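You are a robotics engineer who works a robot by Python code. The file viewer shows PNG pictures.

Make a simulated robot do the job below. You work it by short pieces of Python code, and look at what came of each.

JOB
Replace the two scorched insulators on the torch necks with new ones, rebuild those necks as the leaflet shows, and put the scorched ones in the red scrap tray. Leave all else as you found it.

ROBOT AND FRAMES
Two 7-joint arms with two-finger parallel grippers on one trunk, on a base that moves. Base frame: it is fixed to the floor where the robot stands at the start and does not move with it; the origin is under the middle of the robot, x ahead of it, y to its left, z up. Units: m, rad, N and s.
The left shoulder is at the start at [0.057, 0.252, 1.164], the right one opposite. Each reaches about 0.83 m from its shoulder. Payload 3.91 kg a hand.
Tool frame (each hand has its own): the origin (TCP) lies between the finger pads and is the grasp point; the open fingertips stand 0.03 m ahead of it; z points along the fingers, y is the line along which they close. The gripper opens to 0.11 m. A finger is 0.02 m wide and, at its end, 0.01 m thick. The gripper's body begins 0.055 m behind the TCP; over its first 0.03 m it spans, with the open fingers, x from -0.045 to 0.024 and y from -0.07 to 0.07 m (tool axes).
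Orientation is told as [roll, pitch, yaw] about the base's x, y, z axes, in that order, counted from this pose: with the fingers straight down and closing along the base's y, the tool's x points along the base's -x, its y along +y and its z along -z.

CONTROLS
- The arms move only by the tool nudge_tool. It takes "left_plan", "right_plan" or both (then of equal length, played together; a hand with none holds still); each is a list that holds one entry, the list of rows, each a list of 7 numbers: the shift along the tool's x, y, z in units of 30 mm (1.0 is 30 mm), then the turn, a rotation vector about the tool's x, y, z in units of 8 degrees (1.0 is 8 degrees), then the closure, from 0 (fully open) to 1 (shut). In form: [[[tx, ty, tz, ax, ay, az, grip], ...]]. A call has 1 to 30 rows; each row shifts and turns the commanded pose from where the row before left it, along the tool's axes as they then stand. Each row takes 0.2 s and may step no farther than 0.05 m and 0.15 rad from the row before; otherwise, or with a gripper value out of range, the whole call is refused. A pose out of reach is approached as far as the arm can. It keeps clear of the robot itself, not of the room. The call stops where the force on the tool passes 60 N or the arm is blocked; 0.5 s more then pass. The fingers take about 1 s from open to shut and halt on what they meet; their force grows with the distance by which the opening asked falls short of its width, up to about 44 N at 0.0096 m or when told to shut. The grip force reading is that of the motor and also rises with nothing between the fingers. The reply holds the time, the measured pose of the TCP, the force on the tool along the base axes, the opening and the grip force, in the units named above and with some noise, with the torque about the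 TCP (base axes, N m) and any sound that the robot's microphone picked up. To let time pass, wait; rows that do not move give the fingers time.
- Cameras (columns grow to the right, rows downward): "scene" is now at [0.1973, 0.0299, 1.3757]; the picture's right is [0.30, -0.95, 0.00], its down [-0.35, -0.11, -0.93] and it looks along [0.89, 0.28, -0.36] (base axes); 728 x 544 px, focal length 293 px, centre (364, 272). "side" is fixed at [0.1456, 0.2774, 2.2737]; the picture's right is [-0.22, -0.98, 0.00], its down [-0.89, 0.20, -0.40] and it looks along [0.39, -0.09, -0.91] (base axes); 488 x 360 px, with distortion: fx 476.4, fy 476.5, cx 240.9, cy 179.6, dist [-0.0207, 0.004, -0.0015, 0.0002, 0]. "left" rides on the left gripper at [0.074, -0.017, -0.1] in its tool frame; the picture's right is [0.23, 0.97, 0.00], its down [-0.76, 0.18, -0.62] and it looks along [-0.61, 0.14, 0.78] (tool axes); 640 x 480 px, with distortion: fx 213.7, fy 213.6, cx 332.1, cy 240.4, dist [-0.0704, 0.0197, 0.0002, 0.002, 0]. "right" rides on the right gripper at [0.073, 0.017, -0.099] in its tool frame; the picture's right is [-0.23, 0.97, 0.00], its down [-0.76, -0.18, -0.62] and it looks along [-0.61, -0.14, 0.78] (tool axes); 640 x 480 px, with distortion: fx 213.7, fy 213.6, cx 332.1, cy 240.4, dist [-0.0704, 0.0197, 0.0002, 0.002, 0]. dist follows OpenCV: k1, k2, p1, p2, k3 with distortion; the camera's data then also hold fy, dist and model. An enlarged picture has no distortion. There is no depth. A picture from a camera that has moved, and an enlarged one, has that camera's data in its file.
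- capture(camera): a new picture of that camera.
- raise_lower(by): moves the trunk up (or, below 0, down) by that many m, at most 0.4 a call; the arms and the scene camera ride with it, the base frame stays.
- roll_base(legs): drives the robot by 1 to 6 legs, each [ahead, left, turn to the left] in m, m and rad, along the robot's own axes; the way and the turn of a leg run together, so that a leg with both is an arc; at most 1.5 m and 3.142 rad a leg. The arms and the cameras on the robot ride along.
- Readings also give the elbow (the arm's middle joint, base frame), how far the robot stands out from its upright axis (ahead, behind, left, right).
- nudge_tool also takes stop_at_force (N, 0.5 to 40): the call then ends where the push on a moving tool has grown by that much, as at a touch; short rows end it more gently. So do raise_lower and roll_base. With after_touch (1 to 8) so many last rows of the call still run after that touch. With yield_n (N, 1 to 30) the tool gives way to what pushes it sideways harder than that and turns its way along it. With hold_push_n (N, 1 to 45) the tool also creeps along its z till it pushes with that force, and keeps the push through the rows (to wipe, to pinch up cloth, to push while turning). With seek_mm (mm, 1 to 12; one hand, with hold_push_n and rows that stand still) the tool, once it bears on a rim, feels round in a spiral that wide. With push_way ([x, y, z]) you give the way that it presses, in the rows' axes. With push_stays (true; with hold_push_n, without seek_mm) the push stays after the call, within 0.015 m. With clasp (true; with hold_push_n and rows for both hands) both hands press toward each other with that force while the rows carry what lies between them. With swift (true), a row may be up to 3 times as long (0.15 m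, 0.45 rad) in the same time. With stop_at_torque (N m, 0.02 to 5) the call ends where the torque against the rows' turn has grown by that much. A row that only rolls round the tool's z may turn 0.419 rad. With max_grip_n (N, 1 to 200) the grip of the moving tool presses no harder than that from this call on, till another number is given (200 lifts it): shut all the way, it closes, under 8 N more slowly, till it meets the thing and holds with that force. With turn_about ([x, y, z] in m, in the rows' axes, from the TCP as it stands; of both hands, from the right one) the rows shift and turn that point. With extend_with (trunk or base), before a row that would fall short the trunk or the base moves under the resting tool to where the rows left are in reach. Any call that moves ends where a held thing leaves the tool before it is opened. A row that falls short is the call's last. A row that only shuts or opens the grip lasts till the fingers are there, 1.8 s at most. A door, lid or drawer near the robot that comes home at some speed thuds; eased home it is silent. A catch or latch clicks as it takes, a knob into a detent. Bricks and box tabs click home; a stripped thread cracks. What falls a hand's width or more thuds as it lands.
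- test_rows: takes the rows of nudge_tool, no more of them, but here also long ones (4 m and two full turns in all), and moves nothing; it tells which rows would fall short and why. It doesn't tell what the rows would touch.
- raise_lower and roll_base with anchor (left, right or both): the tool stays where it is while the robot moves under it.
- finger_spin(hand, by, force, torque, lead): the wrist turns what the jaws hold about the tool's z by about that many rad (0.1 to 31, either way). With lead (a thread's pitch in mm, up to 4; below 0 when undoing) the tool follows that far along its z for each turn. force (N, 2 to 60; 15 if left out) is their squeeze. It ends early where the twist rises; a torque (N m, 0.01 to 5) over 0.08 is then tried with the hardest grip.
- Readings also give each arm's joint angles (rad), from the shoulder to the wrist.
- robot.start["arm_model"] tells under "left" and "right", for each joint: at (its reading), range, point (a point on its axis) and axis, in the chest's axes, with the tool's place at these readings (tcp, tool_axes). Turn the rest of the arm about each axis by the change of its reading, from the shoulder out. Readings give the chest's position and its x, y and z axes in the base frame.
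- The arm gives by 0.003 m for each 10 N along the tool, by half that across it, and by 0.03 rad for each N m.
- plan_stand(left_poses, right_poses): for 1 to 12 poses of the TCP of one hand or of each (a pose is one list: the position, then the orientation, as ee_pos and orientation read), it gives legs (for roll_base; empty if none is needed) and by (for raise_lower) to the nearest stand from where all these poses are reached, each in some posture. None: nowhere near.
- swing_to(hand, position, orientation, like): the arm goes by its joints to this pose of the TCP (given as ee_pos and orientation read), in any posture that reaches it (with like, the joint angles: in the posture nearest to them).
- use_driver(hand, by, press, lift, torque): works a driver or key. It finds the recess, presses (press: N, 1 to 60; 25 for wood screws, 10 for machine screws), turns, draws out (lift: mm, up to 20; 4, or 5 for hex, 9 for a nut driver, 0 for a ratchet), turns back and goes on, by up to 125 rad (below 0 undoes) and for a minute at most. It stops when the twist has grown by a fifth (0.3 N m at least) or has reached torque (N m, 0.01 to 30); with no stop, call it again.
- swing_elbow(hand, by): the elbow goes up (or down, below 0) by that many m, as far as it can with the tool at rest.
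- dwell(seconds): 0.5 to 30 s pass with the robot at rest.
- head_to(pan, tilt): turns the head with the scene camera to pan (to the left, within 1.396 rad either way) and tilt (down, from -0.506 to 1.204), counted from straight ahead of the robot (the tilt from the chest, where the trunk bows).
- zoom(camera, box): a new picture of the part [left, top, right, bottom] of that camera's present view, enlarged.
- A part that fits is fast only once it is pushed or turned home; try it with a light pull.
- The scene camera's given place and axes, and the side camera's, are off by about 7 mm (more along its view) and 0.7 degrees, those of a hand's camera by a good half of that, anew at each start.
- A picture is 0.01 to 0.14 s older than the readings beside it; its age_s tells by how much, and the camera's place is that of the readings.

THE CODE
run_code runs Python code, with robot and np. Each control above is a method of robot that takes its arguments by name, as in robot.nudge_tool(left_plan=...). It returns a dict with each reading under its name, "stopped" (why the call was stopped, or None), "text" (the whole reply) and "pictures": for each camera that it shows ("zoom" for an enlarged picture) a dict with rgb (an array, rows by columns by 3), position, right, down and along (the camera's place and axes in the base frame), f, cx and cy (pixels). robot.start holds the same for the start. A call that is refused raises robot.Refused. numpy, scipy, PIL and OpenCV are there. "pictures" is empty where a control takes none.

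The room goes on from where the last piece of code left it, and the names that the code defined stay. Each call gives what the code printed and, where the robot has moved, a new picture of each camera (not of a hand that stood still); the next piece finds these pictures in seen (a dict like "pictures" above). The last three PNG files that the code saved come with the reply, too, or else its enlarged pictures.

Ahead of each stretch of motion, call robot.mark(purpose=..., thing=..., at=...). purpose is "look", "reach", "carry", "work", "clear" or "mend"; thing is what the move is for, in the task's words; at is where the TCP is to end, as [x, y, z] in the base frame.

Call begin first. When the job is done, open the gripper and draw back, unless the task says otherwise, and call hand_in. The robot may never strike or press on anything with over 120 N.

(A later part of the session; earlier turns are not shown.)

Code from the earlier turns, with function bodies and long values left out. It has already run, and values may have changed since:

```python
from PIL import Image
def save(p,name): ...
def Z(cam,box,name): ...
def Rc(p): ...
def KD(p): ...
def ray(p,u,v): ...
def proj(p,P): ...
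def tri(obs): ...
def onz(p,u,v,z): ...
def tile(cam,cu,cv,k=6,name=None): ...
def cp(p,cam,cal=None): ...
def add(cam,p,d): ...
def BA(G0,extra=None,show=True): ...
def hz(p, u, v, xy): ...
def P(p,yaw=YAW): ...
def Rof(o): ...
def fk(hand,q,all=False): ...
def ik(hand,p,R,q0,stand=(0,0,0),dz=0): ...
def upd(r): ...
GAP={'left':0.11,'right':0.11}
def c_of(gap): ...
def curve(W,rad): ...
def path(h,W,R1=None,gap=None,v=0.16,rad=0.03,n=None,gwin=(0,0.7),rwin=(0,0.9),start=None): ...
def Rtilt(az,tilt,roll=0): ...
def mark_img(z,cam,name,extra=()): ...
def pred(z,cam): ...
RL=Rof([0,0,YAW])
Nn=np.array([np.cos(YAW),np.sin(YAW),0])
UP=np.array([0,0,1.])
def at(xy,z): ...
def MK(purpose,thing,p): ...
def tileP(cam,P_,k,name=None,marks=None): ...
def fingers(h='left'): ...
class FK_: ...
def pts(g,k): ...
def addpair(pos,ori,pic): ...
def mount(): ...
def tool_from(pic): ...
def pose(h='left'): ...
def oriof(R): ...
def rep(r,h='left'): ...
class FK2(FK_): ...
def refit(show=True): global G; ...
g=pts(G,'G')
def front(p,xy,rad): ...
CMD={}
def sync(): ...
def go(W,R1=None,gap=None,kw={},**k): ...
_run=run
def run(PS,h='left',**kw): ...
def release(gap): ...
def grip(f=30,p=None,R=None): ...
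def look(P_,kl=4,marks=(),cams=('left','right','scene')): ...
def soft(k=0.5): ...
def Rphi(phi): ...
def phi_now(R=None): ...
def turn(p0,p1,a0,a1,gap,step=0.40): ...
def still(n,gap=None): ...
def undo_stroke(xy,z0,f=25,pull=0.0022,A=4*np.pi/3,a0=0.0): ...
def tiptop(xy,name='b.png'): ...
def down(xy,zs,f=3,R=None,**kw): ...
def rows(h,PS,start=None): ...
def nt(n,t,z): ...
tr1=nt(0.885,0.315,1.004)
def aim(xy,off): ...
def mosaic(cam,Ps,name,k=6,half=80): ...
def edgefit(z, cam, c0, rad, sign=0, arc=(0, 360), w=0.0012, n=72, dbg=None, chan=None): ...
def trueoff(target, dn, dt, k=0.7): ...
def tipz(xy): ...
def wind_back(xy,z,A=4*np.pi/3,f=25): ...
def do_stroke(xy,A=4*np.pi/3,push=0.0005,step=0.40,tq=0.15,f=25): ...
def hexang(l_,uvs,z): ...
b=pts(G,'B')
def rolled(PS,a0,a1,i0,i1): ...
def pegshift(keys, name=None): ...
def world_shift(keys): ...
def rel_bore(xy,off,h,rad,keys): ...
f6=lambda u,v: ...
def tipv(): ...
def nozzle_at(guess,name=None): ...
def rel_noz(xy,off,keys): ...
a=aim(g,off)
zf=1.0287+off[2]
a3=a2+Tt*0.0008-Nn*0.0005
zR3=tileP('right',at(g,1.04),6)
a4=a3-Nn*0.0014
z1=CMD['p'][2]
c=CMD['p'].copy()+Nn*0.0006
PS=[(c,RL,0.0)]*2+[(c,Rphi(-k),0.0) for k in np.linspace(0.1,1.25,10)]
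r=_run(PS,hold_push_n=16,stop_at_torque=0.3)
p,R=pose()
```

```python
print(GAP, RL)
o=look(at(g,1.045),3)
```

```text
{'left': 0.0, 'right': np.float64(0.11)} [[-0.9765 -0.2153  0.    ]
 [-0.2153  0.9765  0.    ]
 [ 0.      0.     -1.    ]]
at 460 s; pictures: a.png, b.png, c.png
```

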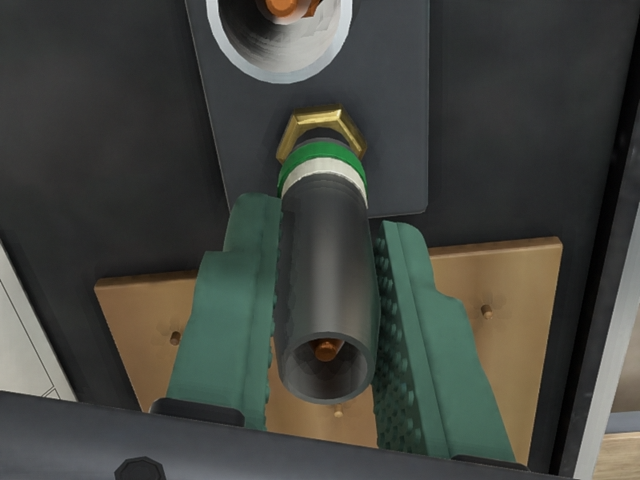

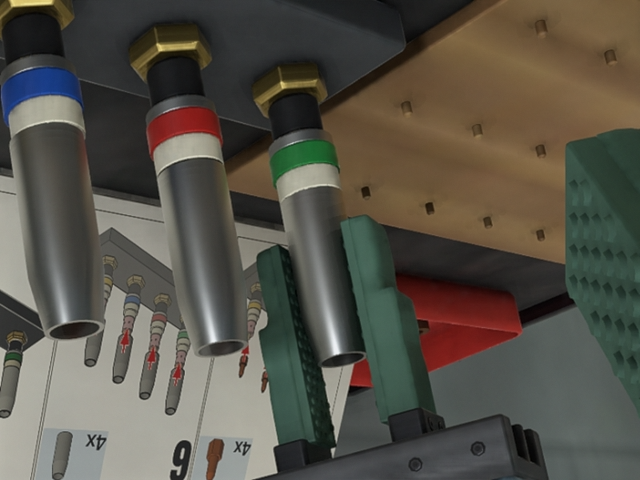

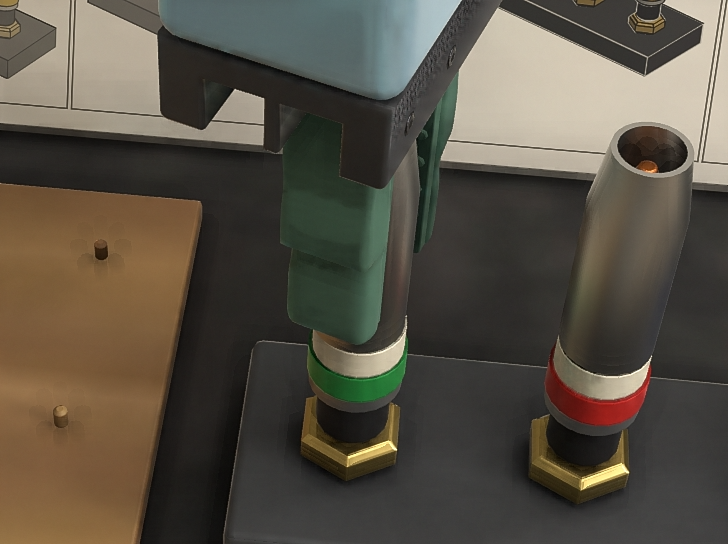

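```python
CMD['p']=np.array([0.6426,0.139,1.069]); CMD['R']=Rphi(-1.25)
MK('work','green nozzle: light pull to check it is fast',at(g,1.074))
r=run([(CMD['p']+UP*0.0025,CMD['R'],0.0),(CMD['p']+UP*0.005,CMD['R'],0.0),(CMD['p']+UP*0.005,CMD['R'],0.0),(CMD['p']+UP*0.005,CMD['R'],0.0)])
print(r['text'])
```

```text
t 460.8 stop None TOOL [0.6448 0.1391 1.0722] [-0.0045 -0.002   1.4589] F [1.1, 2.9, 5.6] M [0.05, 0.02, -0.08] gap 0.0227 gf 44.0
  >> left joints allow a turn about the tool's z of: [5.76, -0.175]
time_s: 460.8
left_ee_pos: [0.6448, 0.1397, 1.0725]
left_orientation: [-0.005, -0.002, 1.46]
left_wrist_force: [1.1, 2.9, 5.6]
left_mean force: [0.25, 2.59, 6.2]
left_moment: [0.05, 0.02, -0.08]
left_finger_gap: 0.0227
left_grip_force: 44.0
left_joint angles: [2.236, 0.501, -1.682, 1.808, 1.813, -1.539, 2.747]
left_elbow: [0.5275, 0.4274, 1.2631]
right_ee_pos: [0.5284, -0.1548, 1.1812]
right_orientation: [-0.003, -0.698, 1.054]
right_wrist_force: [0.4, -0.4, -0.2]
right_mean force: [0.22, -0.04, -0.01]
right_moment: [-0.03, 0.0, 0.01]
right_finger_gap: 0.1099
right_grip_force: 0.1
right_joint angles: [1.939, 1.257, -0.951, 2.44, -1.239, 1.269, -2.922]
right_elbow: [0.3617, -0.518, 1.1998]
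left joints allow a turn about the tool's z of: [5.76, -0.175]
trunk travel left (down, up): [-0.442, 0.073]
robot x, y, heading: [0.1879, 0.0398, 0.001]
stands out: [0.518, 0.28, 0.449, 0.632]
chest position: [0.2165, 0.0412, 1.1896]
chest axes: [[0.9282, 0.0013, -0.372], [-0.0015, 1.0, -0.0002], [0.372, 0.0008, 0.9282]]
head pan, tilt: [0.351, 0.848]
at 461 s; pictures: scene, side
```

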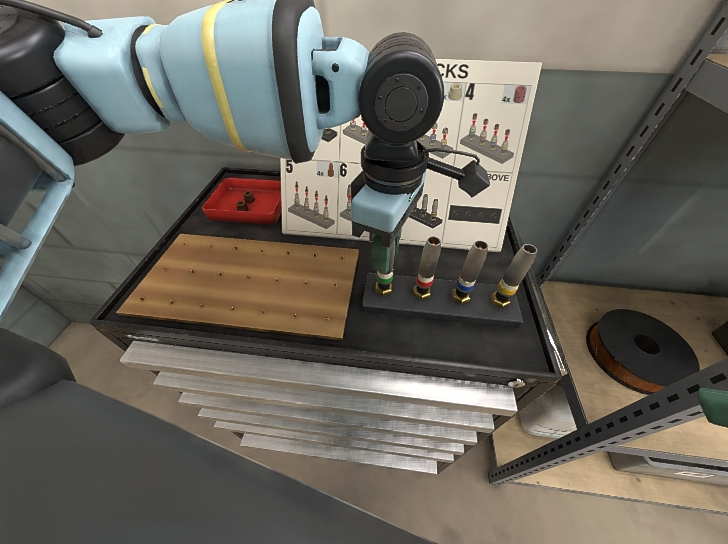

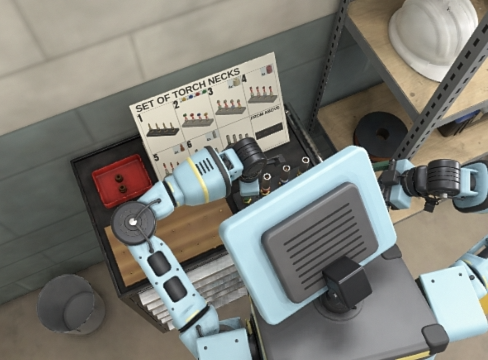

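```python
p1=CMD['p']+UP*0.003
r=run([(p1,CMD['R'],0.0)]*3)
print(r['left_mean force'] if 'left_mean force' in r else [k for k in r], r['left_ee_pos'])
o=look(at(g,1.045),3)
```

```text
t 461.6 stop None TOOL [0.6436 0.1399 1.0731] [-0.0022 -0.0032  1.466 ] F [-1.3, 1.7, -4.1] M [0.02, -0.01, -0.12] gap 0.0227 gf 44.1
  >> left joints allow a turn about the tool's z of: [5.76, -0.698]
[0.48, 0.84, -3.0] [0.6449, 0.1396, 1.0725]
at 462 s; pictures: scene, side, a.png, b.png, c.png
```

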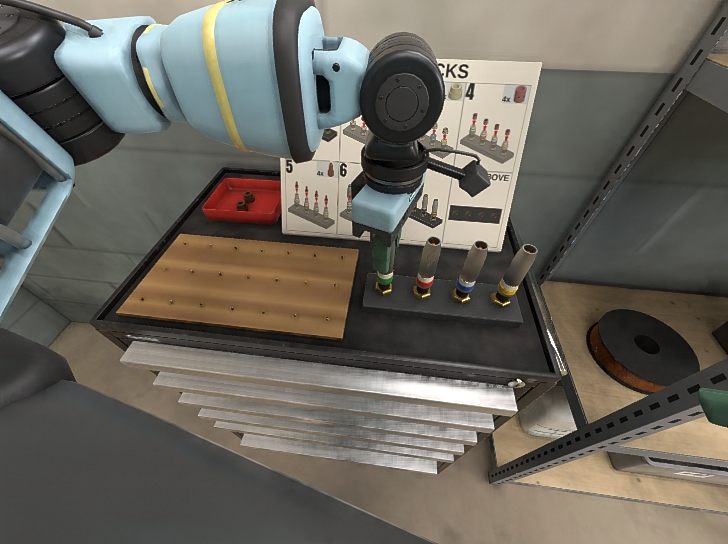

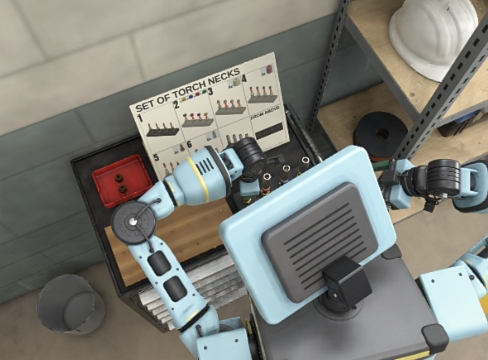

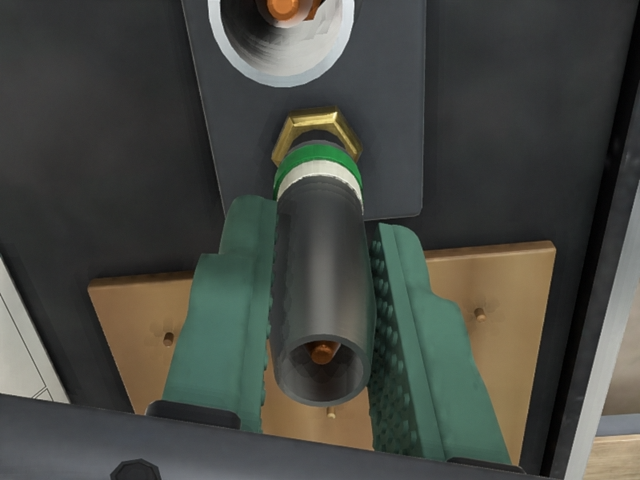

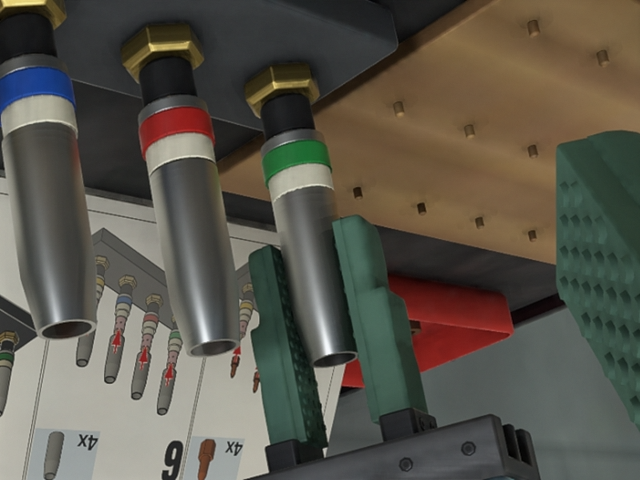

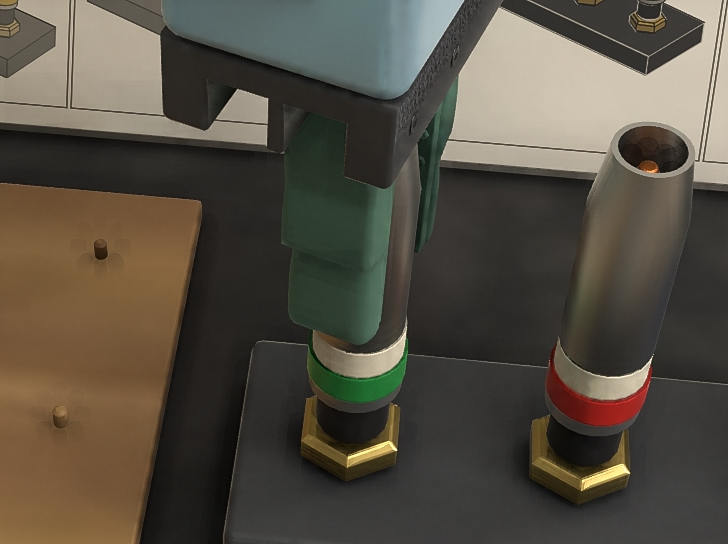

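```python
end=np.array([0.54,0.23,1.20])
MK('clear','green nozzle',end)
r=run([(CMD['p']-UP*0.0008,CMD['R'],0.05)])
p0=CMD['p'].copy()
PS=path('left',[np.array([p0[0],p0[1],1.165]),end],Rphi(-0.6),0.11,start=(CMD['p'],CMD['R']),rad=0.03,gwin=(0.1,0.7),rwin=(0.35,1.0))
for p,R,gp in PS: print(p,round(gp,3),np.round(oriof(R),2))
print(robot.test_rows(left_plan=[rows('left',PS,(CMD['p'],CMD['R']))])['text'])
```

```text
t 462.5 stop None TOOL [0.6437 0.1386 1.0746] [-0.0031 -0.004   1.4652] F [0.4, 0.3, 0.0] M [-0.04, -0.03, -0.01] gap 0.0499 gf 0.0
  >> left joints allow a turn about the tool's z of: [5.76, -0.698]
[0.6426 0.139  1.0814] 0.05 [0.   0.   1.47]
[0.6426 0.139  1.0969] 0.05 [0.   0.   1.47]
[0.6426 0.139  1.1217] 0.06 [0.   0.   1.47]
[0.6414 0.1401 1.1478] 0.072 [0.   0.   1.47]
[0.6296 0.1505 1.1678] 0.084 [0.   0.   1.38]
[0.611  0.167  1.1758] 0.096 [0.   0.   1.26]
[0.592  0.1839 1.1823] 0.108 [0.   0.   1.14]
[0.573  0.2007 1.1887] 0.11 [0.   0.   1.02]
[0.555  0.2167 1.1949] 0.11 [0.   0.   0.91]
[0.5438 0.2267 1.1987] 0.11 [0.   0.   0.84]
[0.54 0.23 1.2 ] 0.11 [0.   0.   0.82]
every row is in reach
at 462 s; pictures: scene, left, side
```

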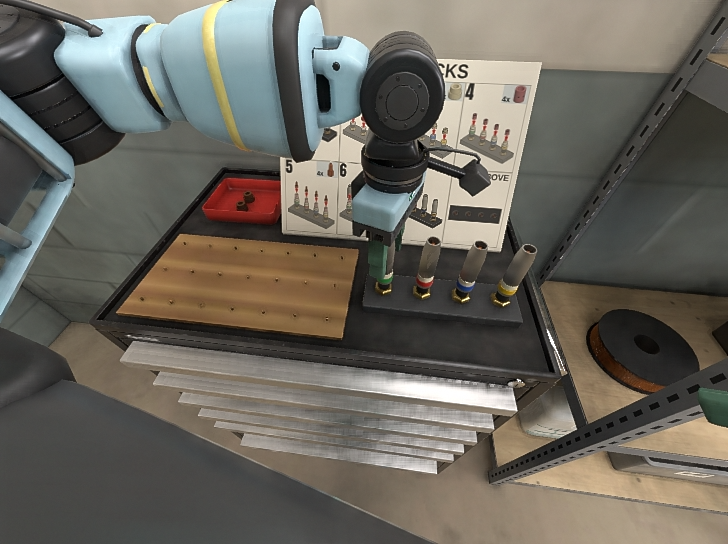

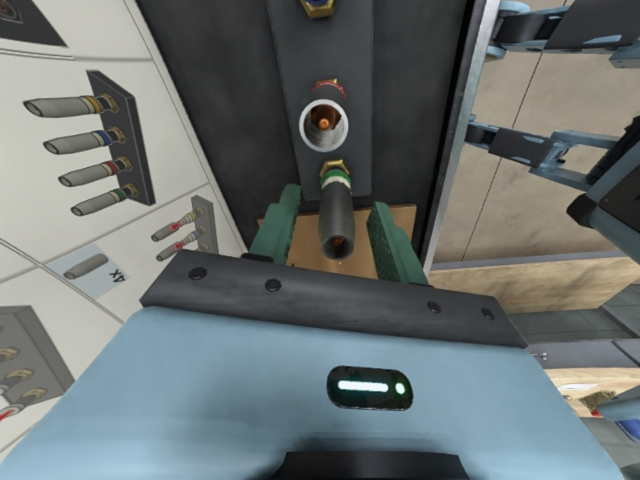

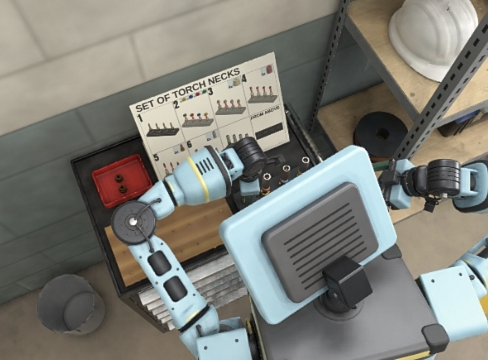

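```python
r=run(PS)
z=tileP('scene',at((np.array(g[:2])+np.array(b[:2]))/2+np.array([0.006,-0.03]),1.04),3.2,'a.png',[])
z=tileP('right',at(b,1.05),4,'b.png',[])
z=tileP('scene',np.array(tr1),6,'c.png',[])
```

```text
t 465.1 stop None TOOL [0.5422 0.2296 1.1957] [-0.0052 -0.0034  0.8185] F [0.3, 0.0, 0.1] M [0.0, 0.01, 0.05] gap 0.1074 gf 0.0
  >> left joints allow a turn about the tool's z of: [5.236, -0.873]
at 465 s; pictures: scene, left, side, a.png, b.png, c.png
```

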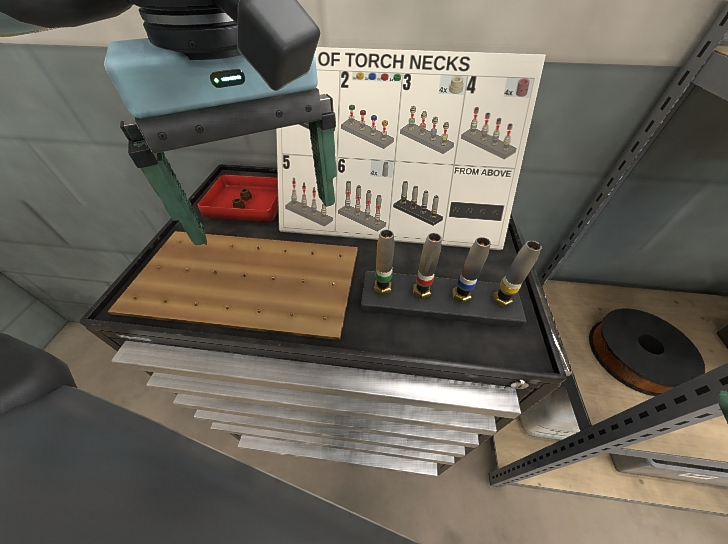

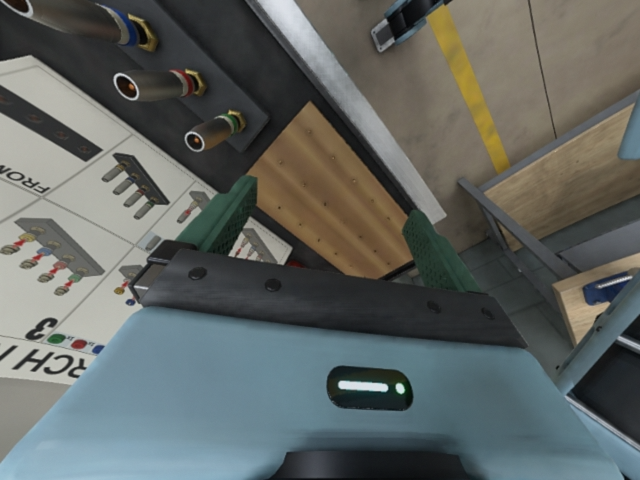

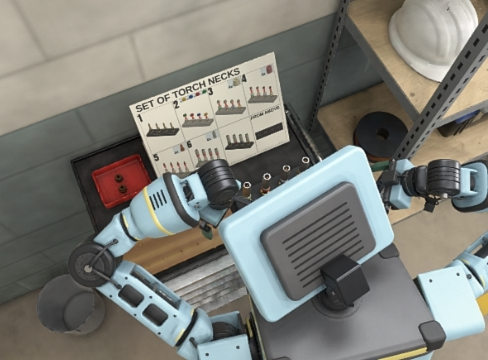

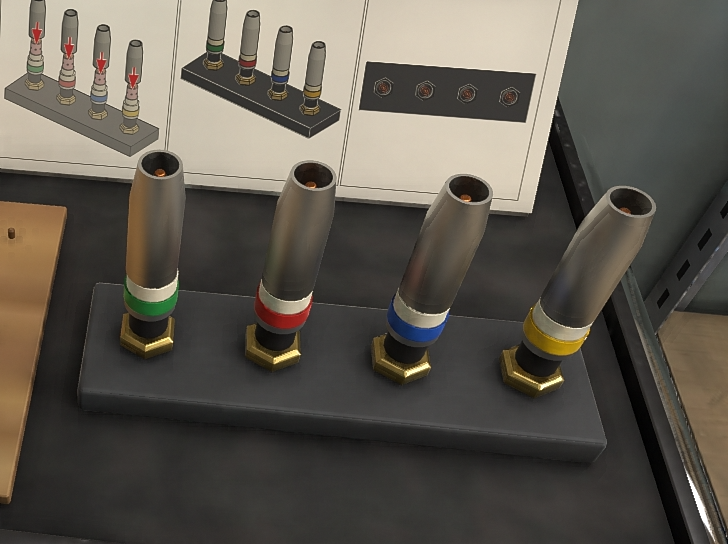

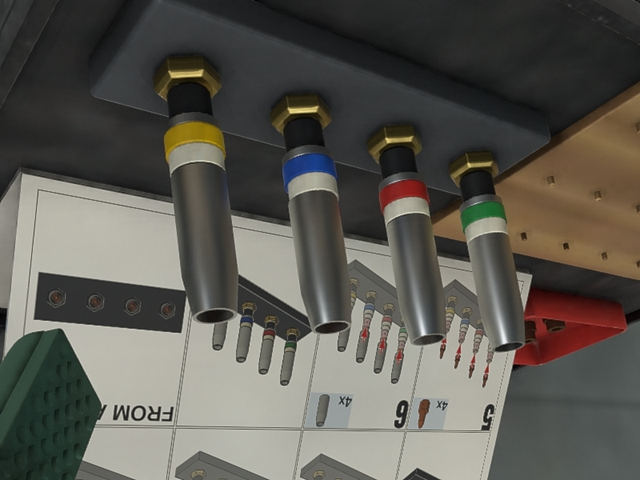

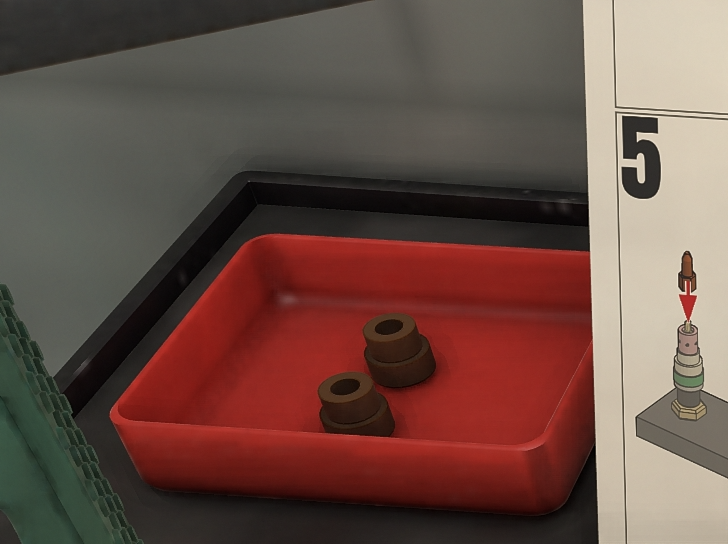

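```python
G2=np.array(g[:2]);B2=np.array(b[:2]);R2=(G2+B2)/2;Y2=B2+(B2-G2)/2
mk=[at(x,1.0915) for x in (G2,R2,B2,Y2)]
z=tileP('scene',at((G2+R2)/2,1.05),6,'a.png',mk)
z=tileP('scene',at((B2+Y2)/2,1.05),6,'b.png',mk)
z=tileP('right',at((B2+R2)/2,1.055),6,'c.png',mk)
```

```text
at 465 s; pictures: a.png, b.png, c.png
```

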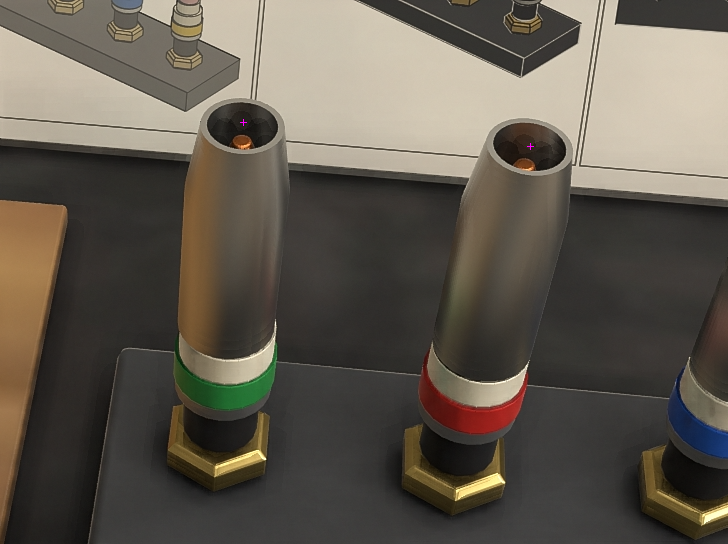

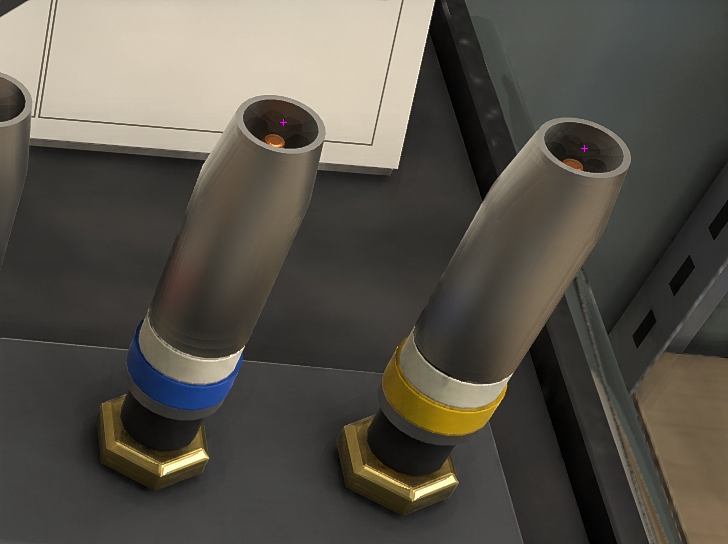

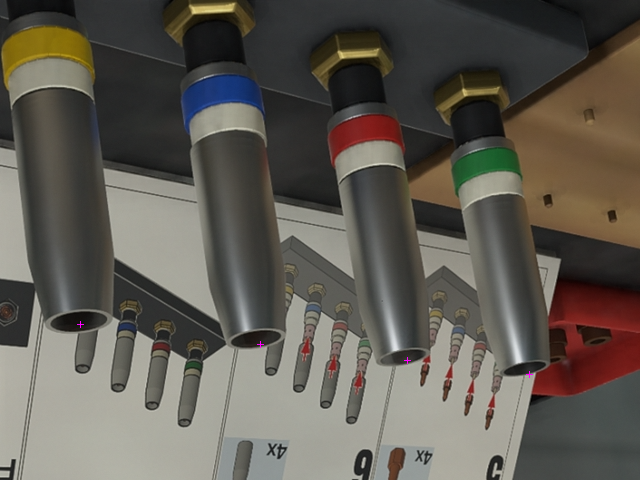

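Request:
hand_in()

```text
Handed in.
```

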